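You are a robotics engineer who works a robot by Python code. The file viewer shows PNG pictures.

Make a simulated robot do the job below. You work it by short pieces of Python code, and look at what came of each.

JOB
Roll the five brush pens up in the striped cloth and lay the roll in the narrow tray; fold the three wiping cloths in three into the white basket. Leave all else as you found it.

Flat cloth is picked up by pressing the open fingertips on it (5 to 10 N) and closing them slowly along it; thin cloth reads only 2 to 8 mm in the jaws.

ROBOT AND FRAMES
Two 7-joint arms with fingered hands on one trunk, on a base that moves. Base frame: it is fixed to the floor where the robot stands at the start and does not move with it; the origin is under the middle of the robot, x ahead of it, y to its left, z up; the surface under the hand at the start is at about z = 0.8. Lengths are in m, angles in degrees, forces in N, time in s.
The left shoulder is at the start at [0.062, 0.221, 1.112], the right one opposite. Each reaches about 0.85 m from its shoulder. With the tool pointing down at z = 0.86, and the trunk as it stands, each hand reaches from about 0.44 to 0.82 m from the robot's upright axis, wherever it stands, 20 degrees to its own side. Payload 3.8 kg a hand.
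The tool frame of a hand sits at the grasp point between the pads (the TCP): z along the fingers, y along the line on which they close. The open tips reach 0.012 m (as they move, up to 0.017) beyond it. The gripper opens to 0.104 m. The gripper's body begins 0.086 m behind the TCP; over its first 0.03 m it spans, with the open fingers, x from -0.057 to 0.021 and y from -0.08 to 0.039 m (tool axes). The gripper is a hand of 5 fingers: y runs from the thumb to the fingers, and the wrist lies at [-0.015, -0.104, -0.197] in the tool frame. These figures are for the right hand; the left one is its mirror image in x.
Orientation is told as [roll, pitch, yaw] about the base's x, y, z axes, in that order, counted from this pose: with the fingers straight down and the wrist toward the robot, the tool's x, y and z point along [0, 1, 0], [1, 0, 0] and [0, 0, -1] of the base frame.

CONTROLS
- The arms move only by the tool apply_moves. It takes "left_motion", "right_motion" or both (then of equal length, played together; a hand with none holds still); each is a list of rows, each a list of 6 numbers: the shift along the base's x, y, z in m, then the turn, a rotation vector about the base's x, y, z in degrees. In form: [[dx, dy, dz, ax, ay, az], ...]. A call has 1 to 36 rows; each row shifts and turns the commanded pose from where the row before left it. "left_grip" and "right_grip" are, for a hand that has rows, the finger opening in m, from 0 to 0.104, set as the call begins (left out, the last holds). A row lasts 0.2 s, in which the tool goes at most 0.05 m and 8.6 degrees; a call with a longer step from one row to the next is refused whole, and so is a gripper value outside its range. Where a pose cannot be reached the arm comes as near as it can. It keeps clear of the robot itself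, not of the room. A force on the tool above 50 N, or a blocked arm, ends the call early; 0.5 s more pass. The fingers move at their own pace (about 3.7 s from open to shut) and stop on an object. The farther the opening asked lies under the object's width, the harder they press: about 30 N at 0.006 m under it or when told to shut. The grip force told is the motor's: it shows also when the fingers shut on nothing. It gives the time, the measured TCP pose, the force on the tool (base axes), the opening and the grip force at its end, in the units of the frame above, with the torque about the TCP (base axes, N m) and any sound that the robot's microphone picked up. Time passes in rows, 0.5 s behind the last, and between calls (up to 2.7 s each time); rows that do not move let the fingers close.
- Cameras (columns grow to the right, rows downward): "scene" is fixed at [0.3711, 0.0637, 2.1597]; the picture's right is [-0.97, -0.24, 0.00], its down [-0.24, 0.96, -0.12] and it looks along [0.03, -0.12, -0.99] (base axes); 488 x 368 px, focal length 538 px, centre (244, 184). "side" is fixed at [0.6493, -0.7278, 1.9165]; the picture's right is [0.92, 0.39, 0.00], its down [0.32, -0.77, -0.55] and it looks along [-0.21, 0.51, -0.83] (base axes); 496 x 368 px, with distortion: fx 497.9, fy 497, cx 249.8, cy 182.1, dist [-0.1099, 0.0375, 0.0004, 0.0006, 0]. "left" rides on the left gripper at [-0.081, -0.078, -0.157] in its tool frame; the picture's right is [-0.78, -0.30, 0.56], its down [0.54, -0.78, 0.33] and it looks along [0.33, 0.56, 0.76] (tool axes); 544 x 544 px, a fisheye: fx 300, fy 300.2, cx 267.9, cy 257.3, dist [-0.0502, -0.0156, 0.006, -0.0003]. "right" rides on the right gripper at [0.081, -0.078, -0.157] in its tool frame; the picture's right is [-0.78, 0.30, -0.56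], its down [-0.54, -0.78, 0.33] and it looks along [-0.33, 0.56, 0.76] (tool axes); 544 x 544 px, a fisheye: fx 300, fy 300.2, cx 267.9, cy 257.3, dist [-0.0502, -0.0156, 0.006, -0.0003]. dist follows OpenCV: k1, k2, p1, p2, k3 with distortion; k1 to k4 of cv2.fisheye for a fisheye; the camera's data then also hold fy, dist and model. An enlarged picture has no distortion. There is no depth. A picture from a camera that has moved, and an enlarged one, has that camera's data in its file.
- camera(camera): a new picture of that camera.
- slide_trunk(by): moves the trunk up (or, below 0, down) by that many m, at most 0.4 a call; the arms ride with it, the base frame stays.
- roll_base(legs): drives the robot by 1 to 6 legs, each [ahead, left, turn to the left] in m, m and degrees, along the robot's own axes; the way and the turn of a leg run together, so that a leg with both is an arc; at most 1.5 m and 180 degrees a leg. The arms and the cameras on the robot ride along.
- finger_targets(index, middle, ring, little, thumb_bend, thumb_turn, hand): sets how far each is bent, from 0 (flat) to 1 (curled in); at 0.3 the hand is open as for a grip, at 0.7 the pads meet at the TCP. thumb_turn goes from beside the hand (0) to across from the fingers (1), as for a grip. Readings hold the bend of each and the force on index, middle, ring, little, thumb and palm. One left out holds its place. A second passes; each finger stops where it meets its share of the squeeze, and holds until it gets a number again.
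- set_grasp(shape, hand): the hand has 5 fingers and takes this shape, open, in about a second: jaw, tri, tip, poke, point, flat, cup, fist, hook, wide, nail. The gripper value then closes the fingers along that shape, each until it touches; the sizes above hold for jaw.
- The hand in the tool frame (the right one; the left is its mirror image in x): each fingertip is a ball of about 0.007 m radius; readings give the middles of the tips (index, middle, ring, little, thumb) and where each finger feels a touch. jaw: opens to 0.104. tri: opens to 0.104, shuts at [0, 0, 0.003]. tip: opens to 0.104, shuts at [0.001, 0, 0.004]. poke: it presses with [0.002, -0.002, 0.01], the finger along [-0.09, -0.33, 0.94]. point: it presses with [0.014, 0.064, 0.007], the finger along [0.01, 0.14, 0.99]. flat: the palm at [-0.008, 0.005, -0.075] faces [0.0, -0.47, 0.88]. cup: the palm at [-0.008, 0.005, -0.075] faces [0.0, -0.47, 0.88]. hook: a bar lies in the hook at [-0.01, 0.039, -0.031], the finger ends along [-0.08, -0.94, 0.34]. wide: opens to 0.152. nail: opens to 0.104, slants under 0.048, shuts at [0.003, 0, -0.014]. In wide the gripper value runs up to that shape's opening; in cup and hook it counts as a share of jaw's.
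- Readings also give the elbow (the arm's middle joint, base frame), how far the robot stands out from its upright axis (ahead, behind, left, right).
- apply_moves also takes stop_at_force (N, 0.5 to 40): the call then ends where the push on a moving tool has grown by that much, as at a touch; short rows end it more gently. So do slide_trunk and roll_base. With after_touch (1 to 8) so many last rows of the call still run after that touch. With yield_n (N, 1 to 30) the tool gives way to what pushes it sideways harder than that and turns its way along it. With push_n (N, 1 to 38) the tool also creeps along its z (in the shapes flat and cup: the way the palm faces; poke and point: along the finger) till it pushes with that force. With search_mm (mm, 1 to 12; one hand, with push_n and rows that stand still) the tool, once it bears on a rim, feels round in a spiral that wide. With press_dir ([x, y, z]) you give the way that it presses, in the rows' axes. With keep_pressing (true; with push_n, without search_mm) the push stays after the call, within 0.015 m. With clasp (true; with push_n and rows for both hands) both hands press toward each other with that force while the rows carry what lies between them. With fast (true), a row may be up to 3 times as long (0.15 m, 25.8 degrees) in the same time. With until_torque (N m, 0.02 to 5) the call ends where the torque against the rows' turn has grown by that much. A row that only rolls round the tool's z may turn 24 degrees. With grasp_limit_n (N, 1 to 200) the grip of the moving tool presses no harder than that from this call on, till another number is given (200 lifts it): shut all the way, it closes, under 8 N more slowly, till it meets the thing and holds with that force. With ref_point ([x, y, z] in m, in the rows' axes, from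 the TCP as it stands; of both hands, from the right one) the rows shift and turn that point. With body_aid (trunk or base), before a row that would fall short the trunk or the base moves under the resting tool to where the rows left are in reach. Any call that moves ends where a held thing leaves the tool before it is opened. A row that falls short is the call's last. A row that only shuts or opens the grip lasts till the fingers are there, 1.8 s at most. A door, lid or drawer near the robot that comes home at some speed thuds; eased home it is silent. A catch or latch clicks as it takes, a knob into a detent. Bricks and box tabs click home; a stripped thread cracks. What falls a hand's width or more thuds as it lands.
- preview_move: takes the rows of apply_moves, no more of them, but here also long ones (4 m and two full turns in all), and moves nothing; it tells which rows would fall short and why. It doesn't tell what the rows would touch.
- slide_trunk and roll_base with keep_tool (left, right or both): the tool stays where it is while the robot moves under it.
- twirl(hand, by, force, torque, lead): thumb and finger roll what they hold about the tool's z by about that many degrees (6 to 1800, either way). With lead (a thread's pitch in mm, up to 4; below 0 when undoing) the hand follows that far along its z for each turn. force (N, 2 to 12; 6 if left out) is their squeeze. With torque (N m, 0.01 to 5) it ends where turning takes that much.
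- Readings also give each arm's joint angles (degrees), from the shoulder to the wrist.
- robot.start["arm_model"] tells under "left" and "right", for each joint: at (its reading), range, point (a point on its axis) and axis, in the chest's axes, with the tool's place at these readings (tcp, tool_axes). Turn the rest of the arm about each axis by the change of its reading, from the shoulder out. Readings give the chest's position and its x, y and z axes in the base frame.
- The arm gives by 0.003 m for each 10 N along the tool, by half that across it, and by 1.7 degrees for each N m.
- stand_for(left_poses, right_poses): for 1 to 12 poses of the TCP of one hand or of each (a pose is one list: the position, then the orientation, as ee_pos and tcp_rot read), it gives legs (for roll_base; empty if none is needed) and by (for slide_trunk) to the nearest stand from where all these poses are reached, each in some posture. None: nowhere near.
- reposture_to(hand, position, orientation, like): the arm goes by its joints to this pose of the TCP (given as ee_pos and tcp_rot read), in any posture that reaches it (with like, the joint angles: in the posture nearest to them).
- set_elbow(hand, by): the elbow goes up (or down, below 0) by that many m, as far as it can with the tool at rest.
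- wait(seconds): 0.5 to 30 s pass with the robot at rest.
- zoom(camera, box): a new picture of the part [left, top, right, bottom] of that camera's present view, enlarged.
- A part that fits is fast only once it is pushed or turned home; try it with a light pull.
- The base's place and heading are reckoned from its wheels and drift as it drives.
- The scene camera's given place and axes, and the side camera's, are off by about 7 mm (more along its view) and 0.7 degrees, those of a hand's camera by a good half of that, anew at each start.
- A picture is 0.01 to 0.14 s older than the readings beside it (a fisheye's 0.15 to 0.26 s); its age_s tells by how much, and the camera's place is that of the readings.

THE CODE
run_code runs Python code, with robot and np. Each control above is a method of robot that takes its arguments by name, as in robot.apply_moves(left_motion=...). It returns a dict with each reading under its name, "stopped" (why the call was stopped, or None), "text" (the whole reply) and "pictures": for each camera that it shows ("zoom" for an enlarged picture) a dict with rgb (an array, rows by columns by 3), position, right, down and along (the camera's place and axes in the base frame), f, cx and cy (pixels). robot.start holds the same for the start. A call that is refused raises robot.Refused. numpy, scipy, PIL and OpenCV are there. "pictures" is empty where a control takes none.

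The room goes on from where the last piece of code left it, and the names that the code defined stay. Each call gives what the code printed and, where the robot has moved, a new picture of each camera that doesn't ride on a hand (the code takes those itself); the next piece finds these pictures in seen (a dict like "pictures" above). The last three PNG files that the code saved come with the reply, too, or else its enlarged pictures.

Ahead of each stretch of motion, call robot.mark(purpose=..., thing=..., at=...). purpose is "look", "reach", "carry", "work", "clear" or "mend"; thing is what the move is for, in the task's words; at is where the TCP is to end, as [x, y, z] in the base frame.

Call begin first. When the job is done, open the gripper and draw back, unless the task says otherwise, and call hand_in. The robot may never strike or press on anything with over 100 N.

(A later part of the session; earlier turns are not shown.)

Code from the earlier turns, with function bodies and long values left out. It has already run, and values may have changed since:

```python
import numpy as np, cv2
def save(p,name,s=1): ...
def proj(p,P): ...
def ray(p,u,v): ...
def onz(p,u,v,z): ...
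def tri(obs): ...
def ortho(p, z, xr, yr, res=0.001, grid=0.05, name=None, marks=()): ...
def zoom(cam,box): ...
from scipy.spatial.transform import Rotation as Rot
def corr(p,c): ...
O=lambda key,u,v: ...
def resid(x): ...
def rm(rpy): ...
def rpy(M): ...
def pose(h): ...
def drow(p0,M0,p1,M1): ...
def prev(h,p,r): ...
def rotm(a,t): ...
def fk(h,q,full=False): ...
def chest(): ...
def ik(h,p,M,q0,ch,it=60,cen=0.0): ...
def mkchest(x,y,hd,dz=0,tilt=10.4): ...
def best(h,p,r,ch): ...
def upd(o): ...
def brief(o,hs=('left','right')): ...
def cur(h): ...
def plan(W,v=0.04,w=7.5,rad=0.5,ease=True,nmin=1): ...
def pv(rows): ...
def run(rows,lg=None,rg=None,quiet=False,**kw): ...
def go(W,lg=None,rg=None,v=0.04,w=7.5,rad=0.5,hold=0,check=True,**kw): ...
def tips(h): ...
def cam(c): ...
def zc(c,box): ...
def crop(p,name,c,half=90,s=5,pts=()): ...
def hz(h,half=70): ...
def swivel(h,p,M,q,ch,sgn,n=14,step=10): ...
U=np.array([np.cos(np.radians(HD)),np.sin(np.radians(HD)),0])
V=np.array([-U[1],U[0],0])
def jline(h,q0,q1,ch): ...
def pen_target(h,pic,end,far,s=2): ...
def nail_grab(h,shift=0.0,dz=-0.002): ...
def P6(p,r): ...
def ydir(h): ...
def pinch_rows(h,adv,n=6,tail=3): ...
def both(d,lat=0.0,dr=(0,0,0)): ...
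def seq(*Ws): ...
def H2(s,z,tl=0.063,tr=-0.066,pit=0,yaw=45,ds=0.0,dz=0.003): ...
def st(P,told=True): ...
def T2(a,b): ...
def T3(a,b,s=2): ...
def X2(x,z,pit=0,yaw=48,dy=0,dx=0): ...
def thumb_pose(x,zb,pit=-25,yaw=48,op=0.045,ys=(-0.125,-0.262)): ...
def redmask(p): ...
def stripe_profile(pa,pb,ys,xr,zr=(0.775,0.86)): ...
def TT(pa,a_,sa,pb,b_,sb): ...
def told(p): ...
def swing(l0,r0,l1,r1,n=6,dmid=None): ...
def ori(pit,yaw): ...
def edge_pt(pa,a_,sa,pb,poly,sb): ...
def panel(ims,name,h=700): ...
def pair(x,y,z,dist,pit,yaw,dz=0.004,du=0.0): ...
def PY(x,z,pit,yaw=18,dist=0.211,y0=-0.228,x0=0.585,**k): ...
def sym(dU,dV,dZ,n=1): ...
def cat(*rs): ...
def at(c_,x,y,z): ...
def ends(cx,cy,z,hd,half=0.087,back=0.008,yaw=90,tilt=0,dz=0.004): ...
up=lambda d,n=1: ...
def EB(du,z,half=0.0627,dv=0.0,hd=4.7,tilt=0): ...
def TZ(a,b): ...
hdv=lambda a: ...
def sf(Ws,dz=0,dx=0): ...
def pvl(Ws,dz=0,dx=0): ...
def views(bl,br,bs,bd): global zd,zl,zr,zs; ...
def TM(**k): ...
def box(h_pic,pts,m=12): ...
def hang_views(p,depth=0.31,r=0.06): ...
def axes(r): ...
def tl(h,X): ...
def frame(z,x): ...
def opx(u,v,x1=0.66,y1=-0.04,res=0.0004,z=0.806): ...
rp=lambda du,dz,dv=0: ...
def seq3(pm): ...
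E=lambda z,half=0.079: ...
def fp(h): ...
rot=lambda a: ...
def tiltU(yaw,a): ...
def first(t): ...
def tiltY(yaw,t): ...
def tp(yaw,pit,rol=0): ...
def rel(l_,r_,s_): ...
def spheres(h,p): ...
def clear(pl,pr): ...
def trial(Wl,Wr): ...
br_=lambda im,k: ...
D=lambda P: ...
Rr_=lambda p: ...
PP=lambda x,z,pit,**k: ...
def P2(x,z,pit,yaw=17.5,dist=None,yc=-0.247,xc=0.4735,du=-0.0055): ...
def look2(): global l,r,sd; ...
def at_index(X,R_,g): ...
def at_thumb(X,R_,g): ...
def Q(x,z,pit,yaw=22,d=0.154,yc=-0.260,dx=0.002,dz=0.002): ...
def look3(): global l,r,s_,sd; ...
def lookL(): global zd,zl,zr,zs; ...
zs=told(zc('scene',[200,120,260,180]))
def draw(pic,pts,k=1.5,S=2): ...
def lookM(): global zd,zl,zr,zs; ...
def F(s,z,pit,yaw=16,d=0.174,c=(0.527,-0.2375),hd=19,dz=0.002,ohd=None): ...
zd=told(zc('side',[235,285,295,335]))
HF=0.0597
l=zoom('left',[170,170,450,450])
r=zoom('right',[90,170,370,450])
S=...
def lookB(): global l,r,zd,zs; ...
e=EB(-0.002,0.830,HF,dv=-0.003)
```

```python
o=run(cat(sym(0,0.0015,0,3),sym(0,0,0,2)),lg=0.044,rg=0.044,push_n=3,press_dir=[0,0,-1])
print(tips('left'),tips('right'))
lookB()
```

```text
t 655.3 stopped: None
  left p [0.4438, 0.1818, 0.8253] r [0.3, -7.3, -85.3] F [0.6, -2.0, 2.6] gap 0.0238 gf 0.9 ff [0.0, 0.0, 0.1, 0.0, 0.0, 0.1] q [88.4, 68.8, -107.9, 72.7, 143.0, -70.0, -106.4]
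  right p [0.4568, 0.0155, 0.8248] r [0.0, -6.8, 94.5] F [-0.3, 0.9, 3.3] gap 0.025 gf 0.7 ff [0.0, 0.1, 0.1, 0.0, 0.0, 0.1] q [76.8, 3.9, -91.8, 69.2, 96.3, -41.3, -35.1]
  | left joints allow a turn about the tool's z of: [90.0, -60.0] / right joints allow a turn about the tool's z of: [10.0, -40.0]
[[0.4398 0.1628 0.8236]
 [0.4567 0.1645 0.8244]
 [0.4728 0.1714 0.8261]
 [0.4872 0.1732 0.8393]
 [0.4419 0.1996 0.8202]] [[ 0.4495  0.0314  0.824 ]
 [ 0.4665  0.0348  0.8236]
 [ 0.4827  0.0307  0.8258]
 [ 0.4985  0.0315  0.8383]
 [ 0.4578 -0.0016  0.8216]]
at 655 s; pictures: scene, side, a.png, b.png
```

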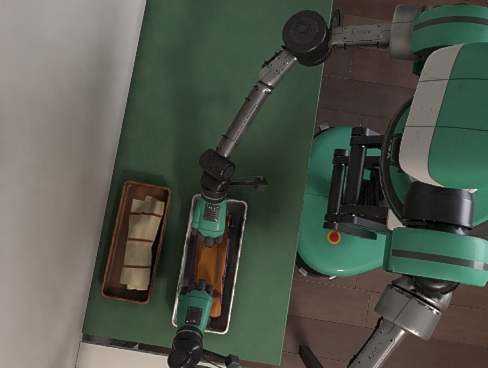

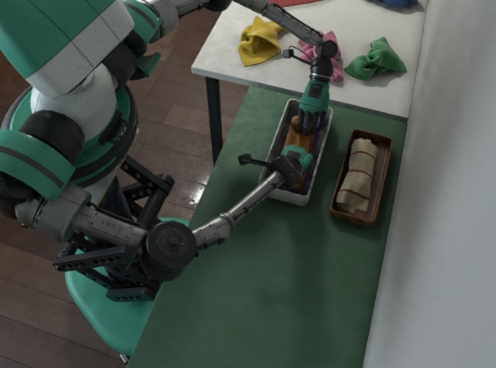

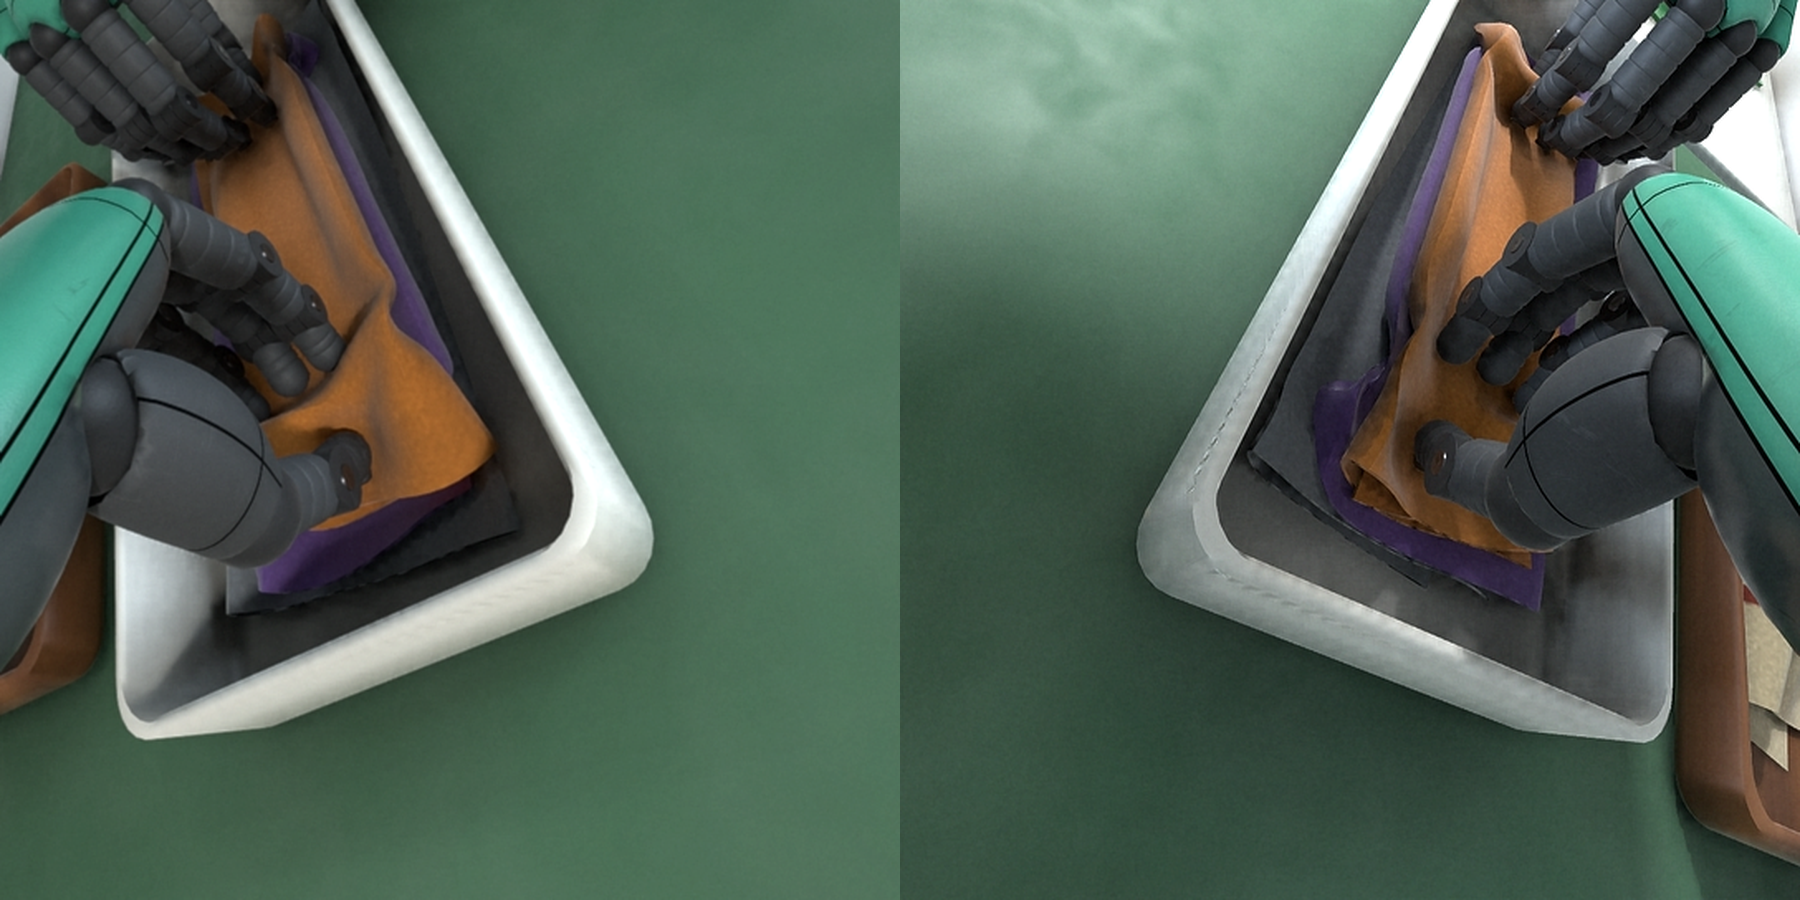

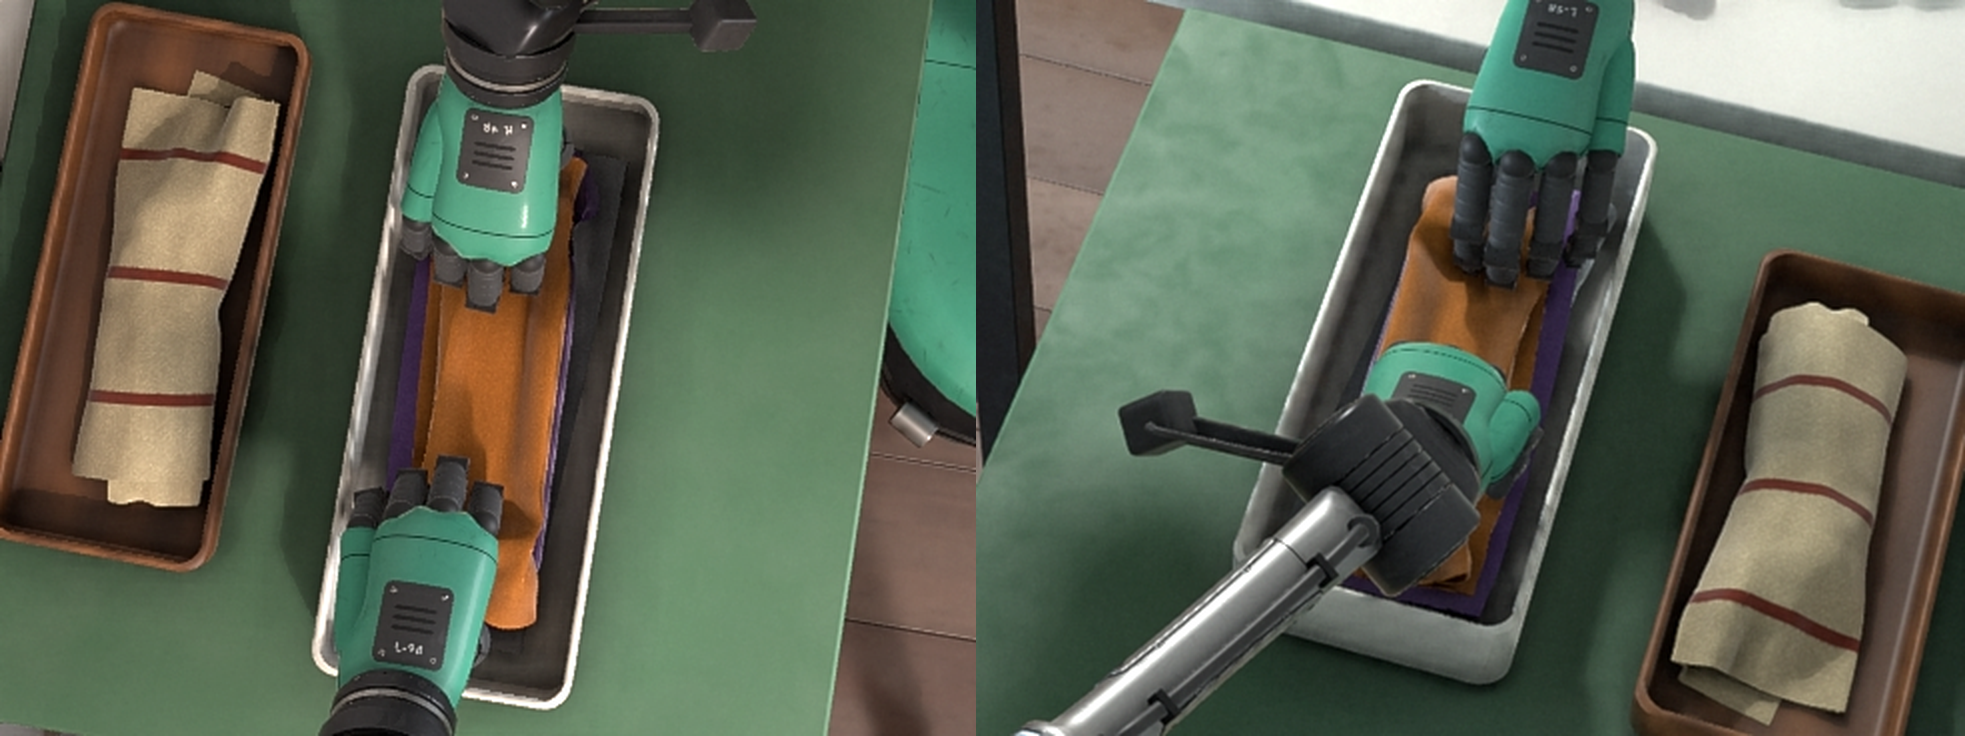

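```python
def about(h,P,rv):
    c=cur(h); Rv=Rot.from_rotvec(np.radians(rv)); return list(P+Rv.apply(c[:3]-P)-c[:3])+list(rv)
rows={}
for h,sg,dr in (('left',-1,0.011),('right',1,-0.004)):
    a=np.array(about(h,tips(h)[4],U*sg*7))
    rows[h]=[list(a/2)]*2+[list(V*dr/4)+[0,0,0]]*4+[[0]*6]
print(rows['left'][0],rows['right'][0]); print(pv(rows))
o=run(rows,push_n=3,press_dir=[0,0,-1])
print(tips('left'),tips('right'))
lookB()
```

```text
[np.float64(-3.035880088281262e-05), np.float64(0.0003773244061374553), np.float64(0.0010712835369098839), np.float64(-3.488726074596865), np.float64(-0.2806962351510062), np.float64(-0.0)] [np.float64(2.0530993251610674e-05), np.float64(-0.00025517624579359487), np.float64(0.001033085884430185), np.float64(3.488726074596865), np.float64(0.2806962351510062), np.float64(0.0)]
preview 7 rows: every row is in reach
True
t 657.2 stopped: None
  left p [0.4432, 0.1934, 0.826] r [0.3, -14.0, -85.5] F [0.1, -2.9, 2.5] gap 0.023 gf 0.7 ff [0.0, 0.0, 0.0, 0.0, 0.0, 0.1] q [83.8, 66.9, -105.3, 64.0, 150.6, -76.6, -113.6]
  right p [0.458, 0.0103, 0.8264] r [-0.1, -13.9, 94.5] F [-0.9, 2.3, 2.9] gap 0.0246 gf 0.2 ff [0.0, 0.1, 0.0, 0.0, 0.0, 0.0] q [72.2, 8.5, -87.8, 72.5, 98.9, -37.6, -42.1]
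  | left joints allow a turn about the tool's z of: [80.0, -70.0] / right joints allow a turn about the tool's z of: [10.0, -50.0]
[[0.4391 0.1744 0.8265]
 [0.456  0.1761 0.8272]
 [0.4714 0.1826 0.8285]
 [0.4864 0.1864 0.8413]
 [0.4418 0.2085 0.8199]] [[ 0.4507  0.0262  0.8277]
 [ 0.4677  0.0296  0.8275]
 [ 0.4839  0.0252  0.829 ]
 [ 0.4998  0.0245  0.8414]
 [ 0.4583 -0.0047  0.8213]]
at 657 s; pictures: scene, side, a.png, b.png
```

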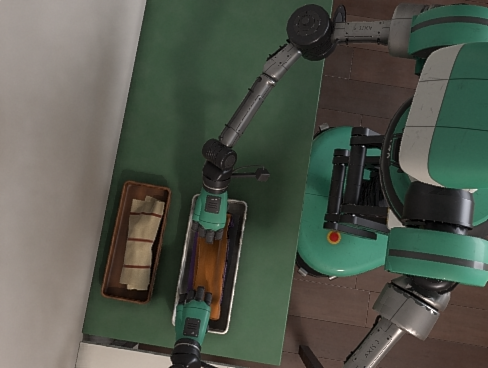

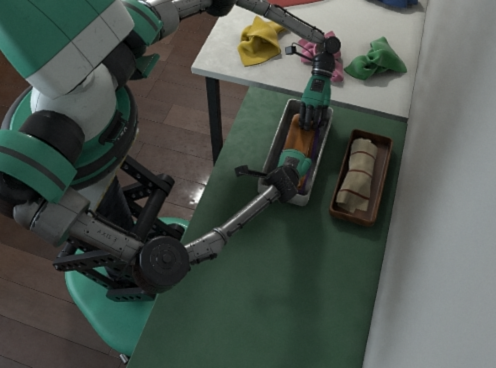

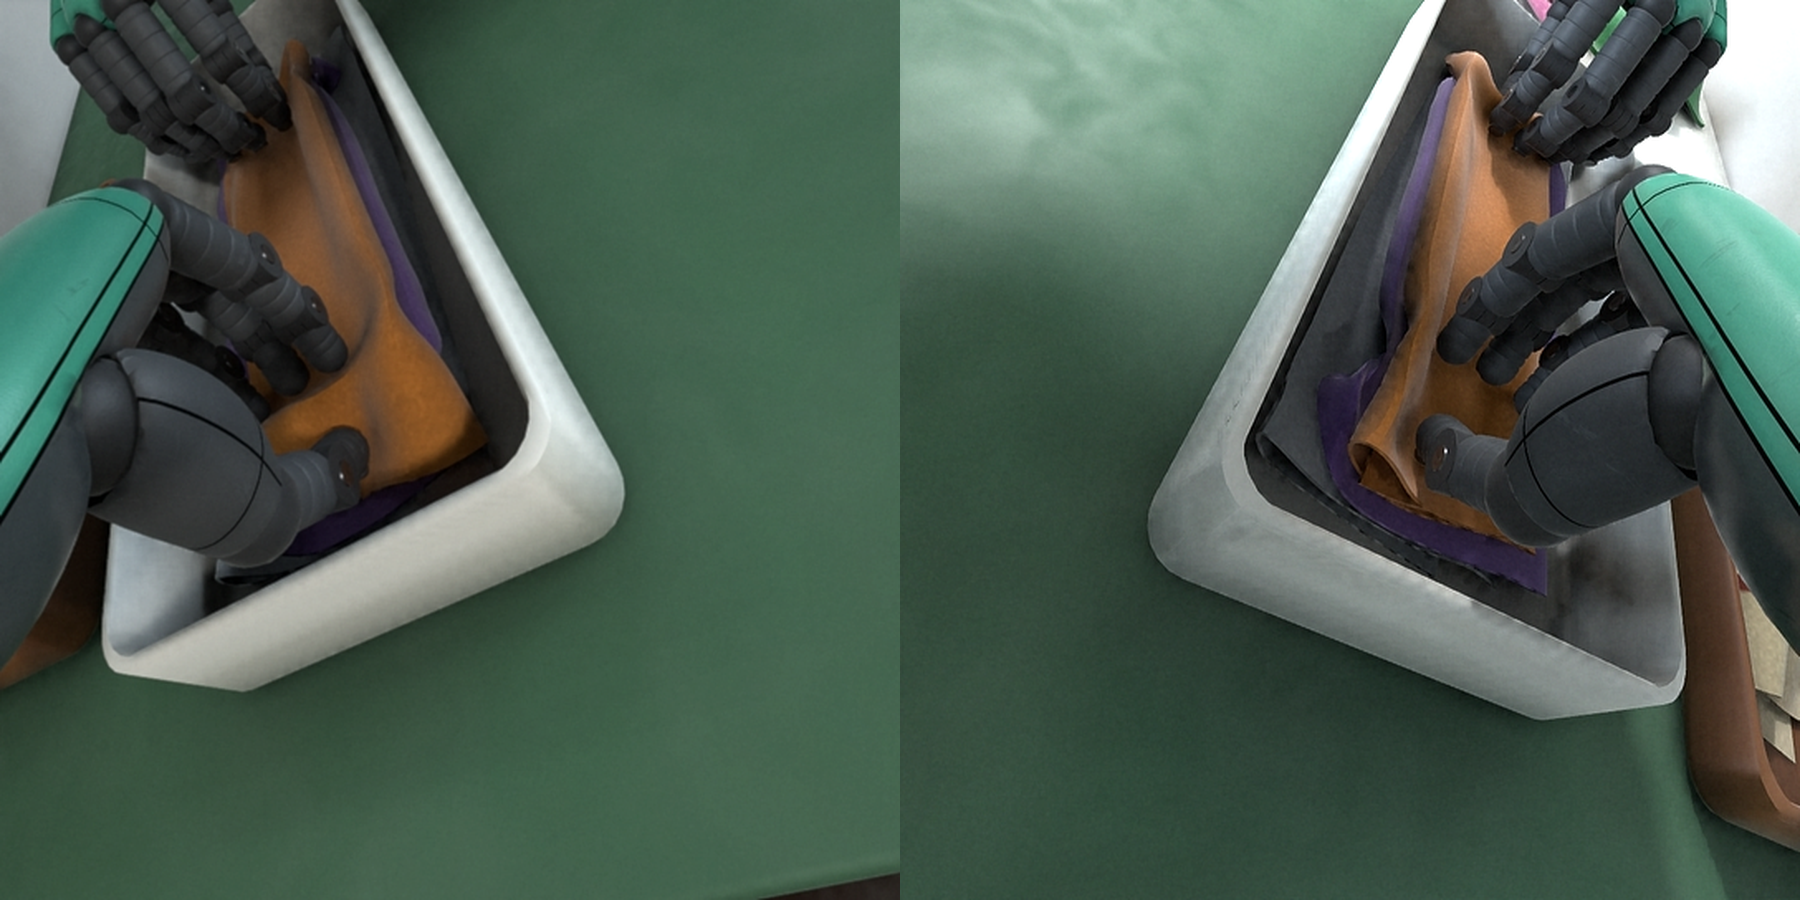

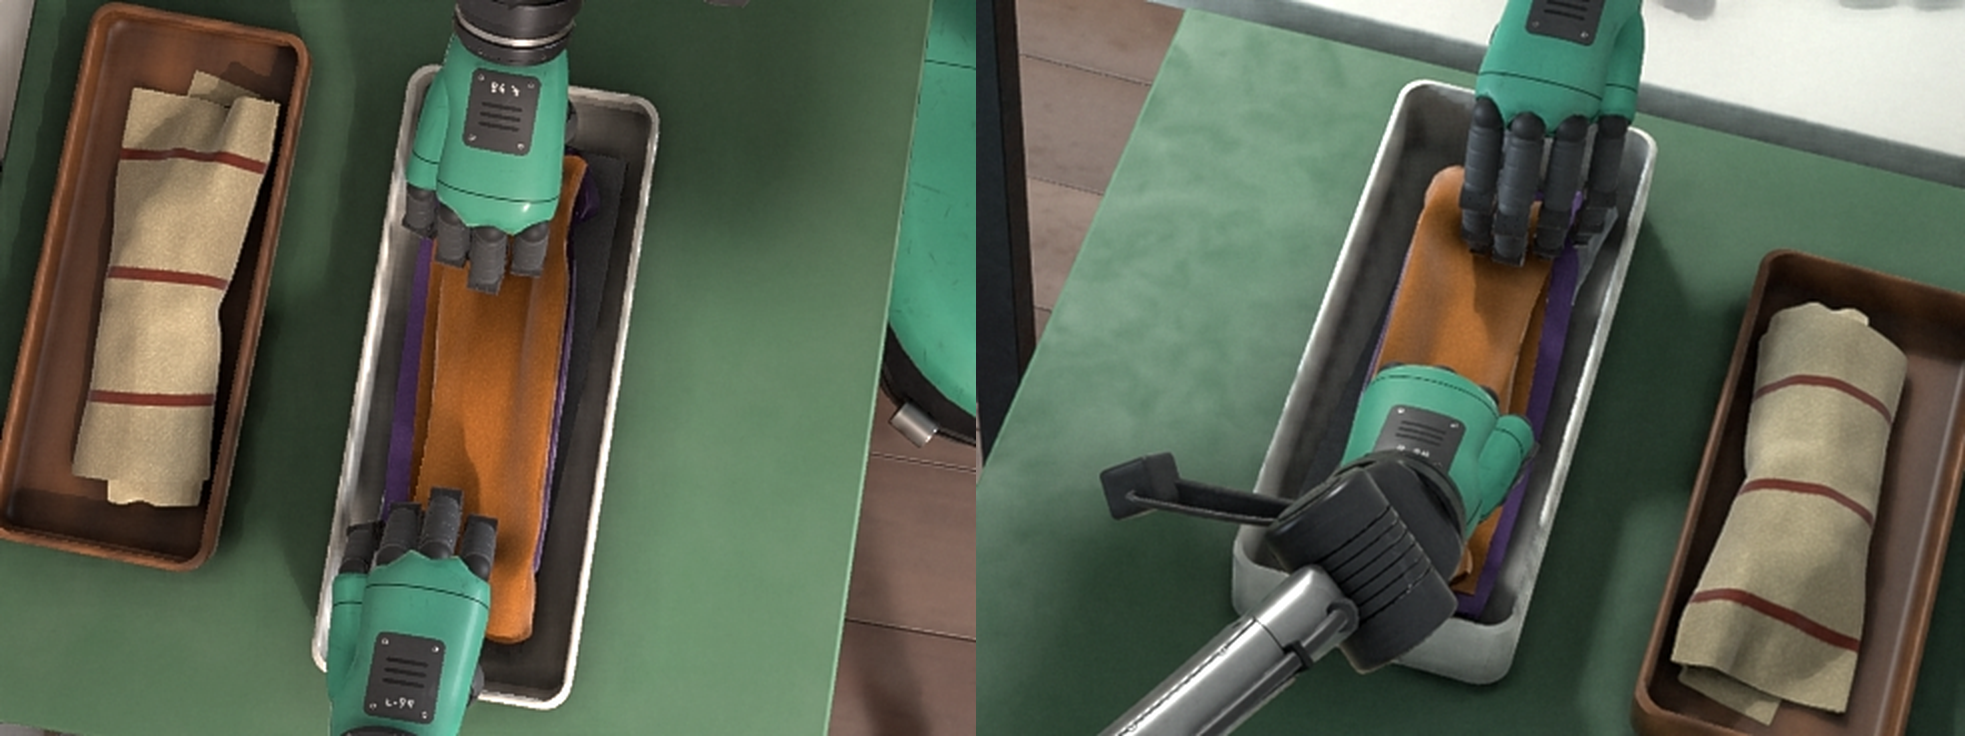

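```python
cl,cr=cur('left'),cur('right')
Wl=[np.r_[cl[:3]+[0,0,0.03],cl[3:]],np.r_[cl[:3]+[0,0.008,0.10],tiltU(-85.3,-6)]]
Wr=[np.r_[cr[:3]+[0,0,0.03],cr[3:]],np.r_[cr[:3]+[0,-0.008,0.10],tiltU(94.7,6)]]
robot.mark(purpose='clear',thing='orange wiping cloth',at=[float(v) for v in Wr[-1][:3]])
o=go({'left':Wl,'right':Wr},v=0.022,w=5)
l=zoom('left',[130,150,450,470]); r=zoom('right',[90,150,410,470]); panel([br_(l,1.5),br_(r,1.5)],'a.png',980)
zs=told(zc('scene',[160,180,260,340])); zd=told(zc('side',[245,85,355,215])); panel([br_(zs,1.3),br_(zd,1.4)],'b.png',736)
```

```text
preview 6 rows: every row is in reach
t 658.9 stopped: None
  left p [0.4431, 0.2027, 0.9244] r [-0.3, -6.1, -85.2] F [0.1, 0.3, -1.1] gap 0.0441 gf 0.0 ff [0.0, 0.0, 0.0, 0.0, 0.0, 0.0] q [96.3, 74.5, -100.2, 76.8, 136.1, -81.4, -95.4]
  right p [0.4581, 0.0026, 0.9252] r [0.2, -6.0, 94.9] F [-0.3, -0.3, -0.4] gap 0.0437 gf 0.0 ff [0.0, 0.1, 0.0, 0.1, 0.0, 0.0] q [86.2, 8.6, -87.3, 78.7, 97.9, -49.4, -27.0]
  | left joints allow a turn about the tool's z of: [90.0, -240.0] / right joints allow a turn about the tool's z of: [140.0, -60.0]
at 659 s; pictures: scene, side, a.png, b.png
```

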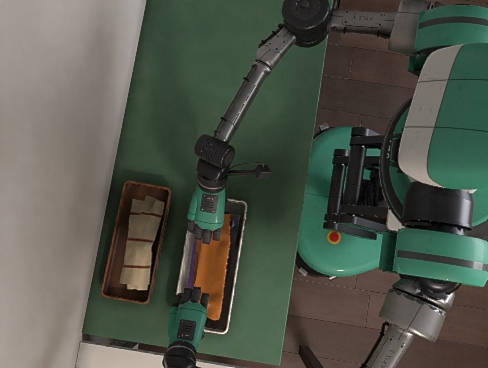

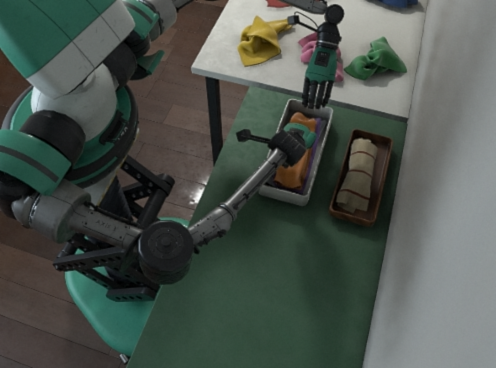

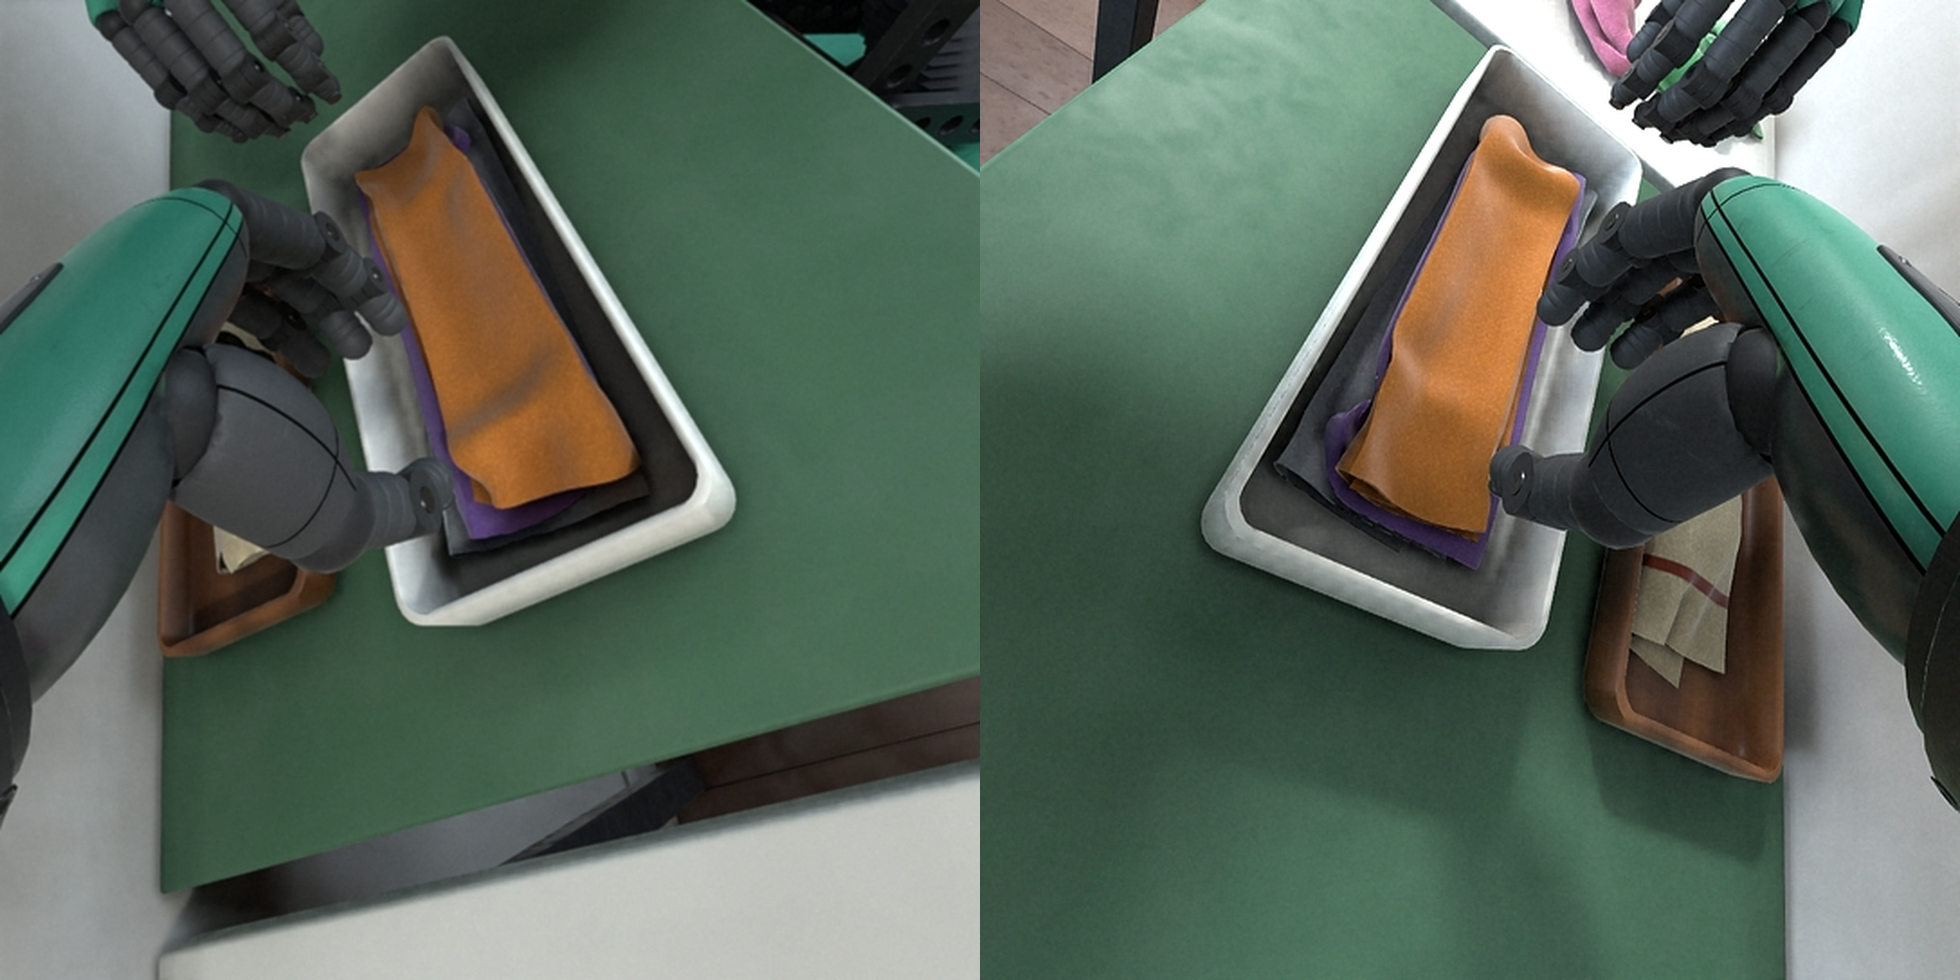

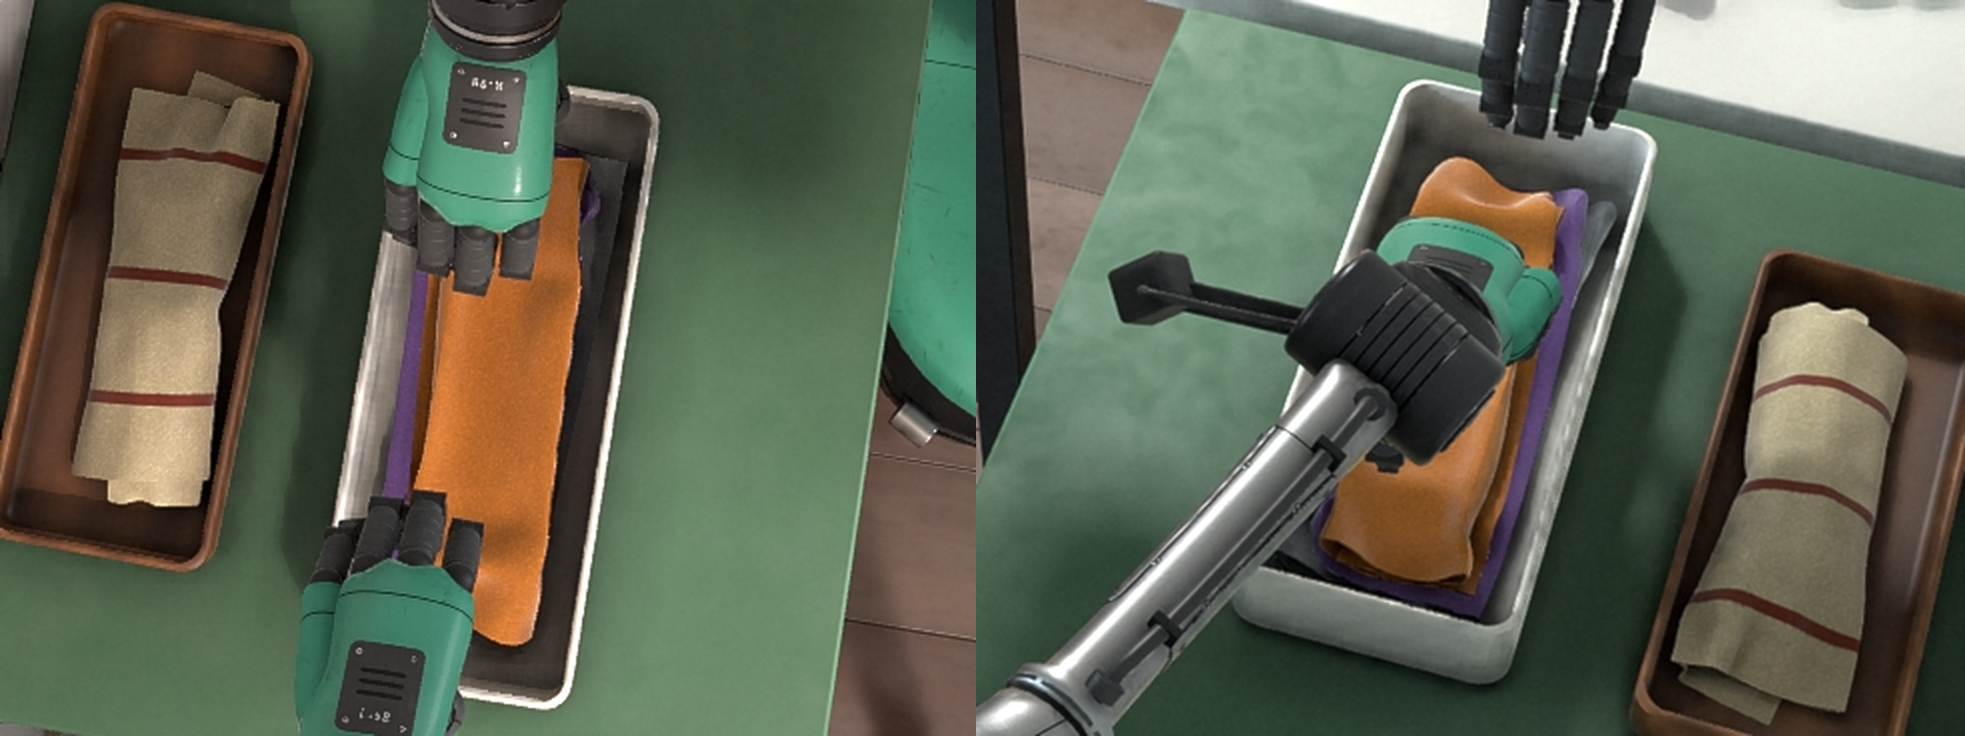

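```python
l=zoom('left',[255,255,355,355]); r=zoom('right',[180,255,280,355]); panel([br_(l,1.8),br_(r,1.6)],'a.png',980)
r2=zoom('right',[225,170,305,250]); zd=told(zc('side',[280,100,330,140])); panel([br_(r2,1.5),br_(zd,1.4)],'b.png',736)
ortho(cam('left'),0.825,(0.36,0.54),(-0.08,0.28),res=0.0004,grid=0.02,name='c.png')
```

```text
at 659 s; pictures: a.png, b.png, c.png
```

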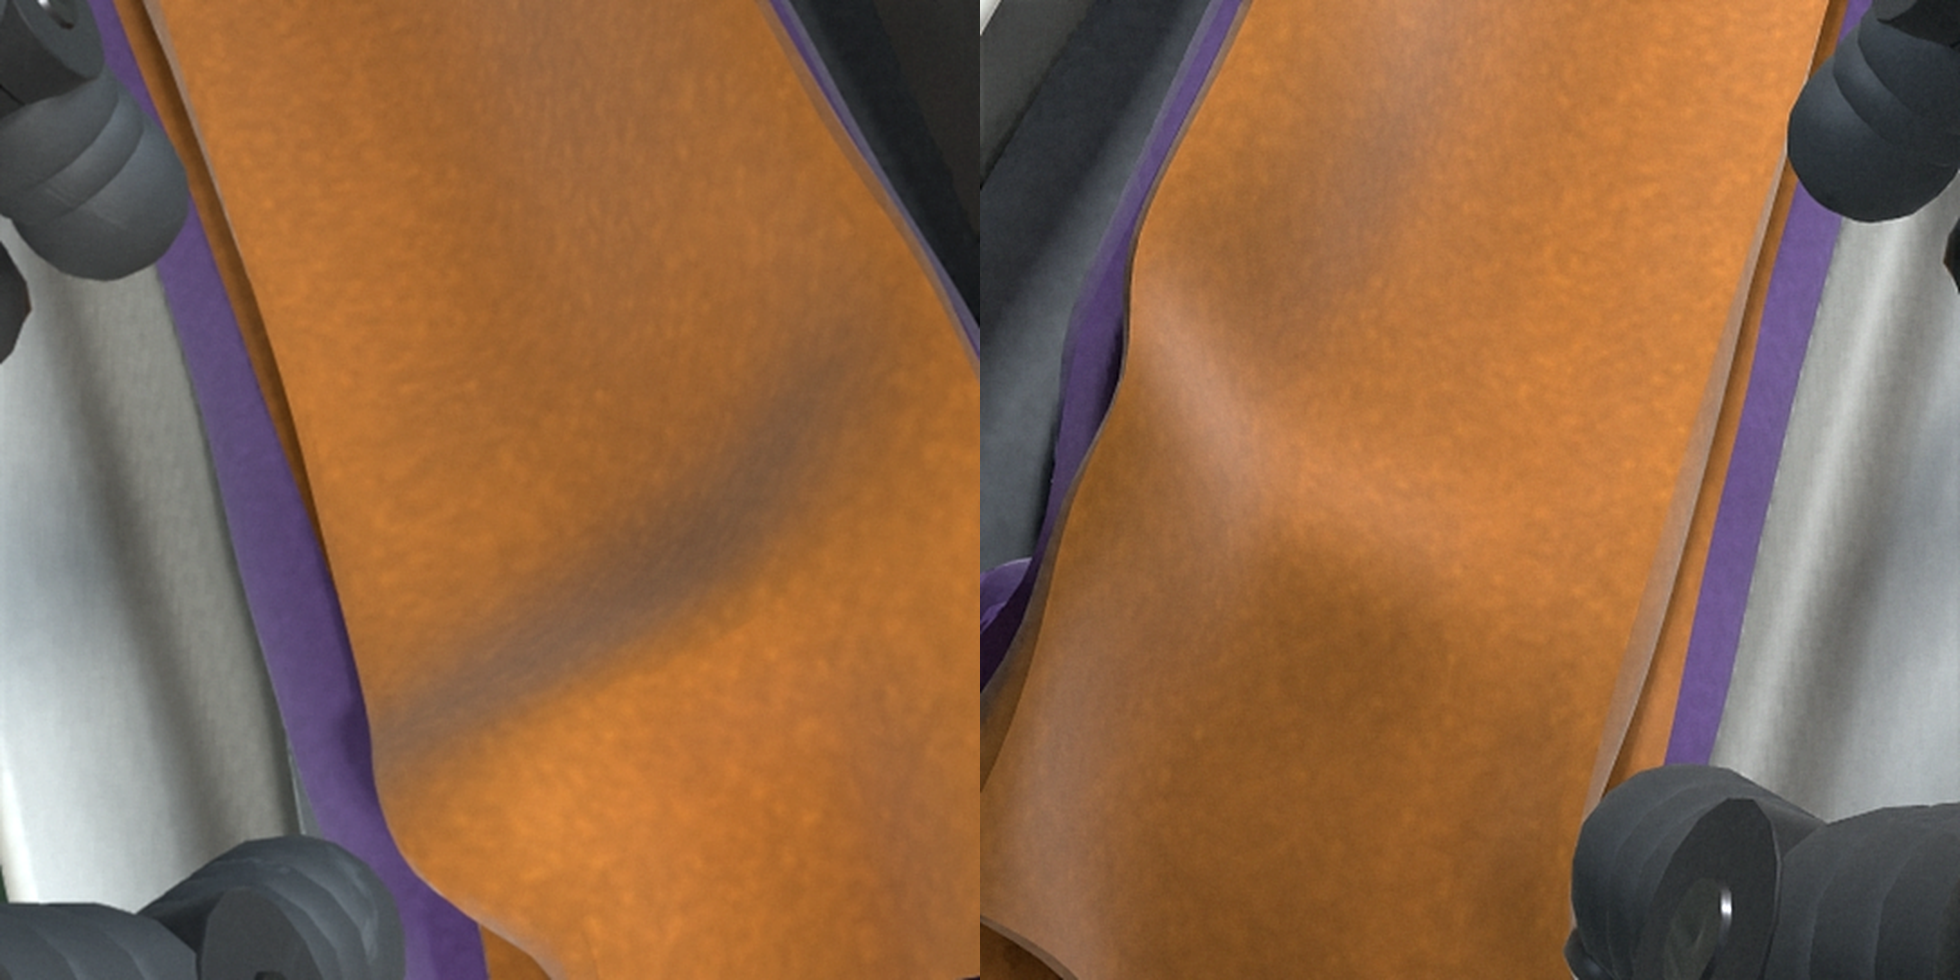

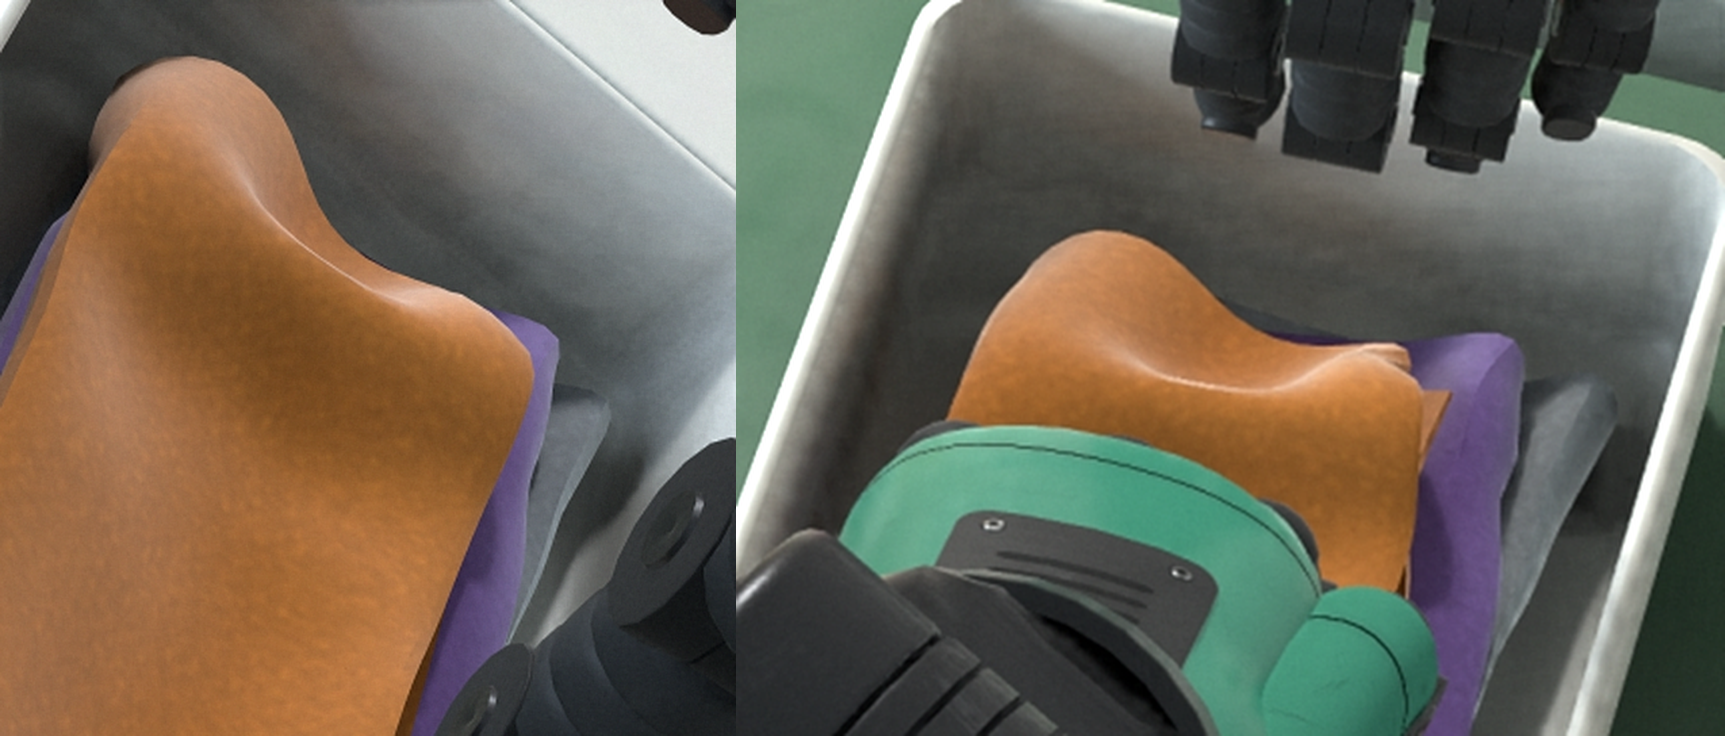

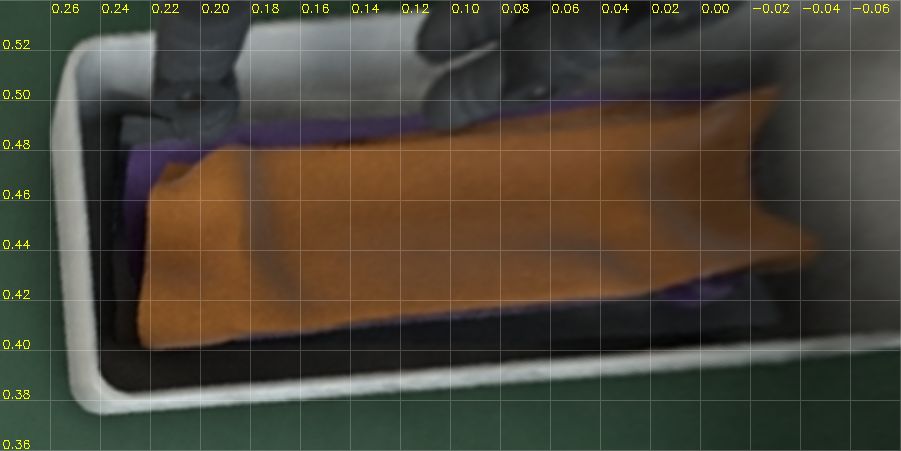

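```python
l=zoom('left',[275,310,385,420]); r=zoom('right',[160,310,270,420]); panel([br_(l,1.8),br_(r,1.6)],'a.png',980)
cl,cr=cur('left'),cur('right')
for (pl,pr) in [((0.36,0.27,1.00),(0.39,-0.20,0.99)),((0.37,0.25,1.02),(0.40,-0.18,1.0))]:
    Wl=[np.r_[pl,0,0,-70]]; Wr=[np.r_[pr,0,0,70]]
    _=trial(Wl,Wr)
```

```text
8 clear 0.096 dist 0.201-0.471 every row is in reach
8 clear 0.096 dist 0.201-0.432 every row is in reach
at 659 s; pictures: scene, side, a.png
```

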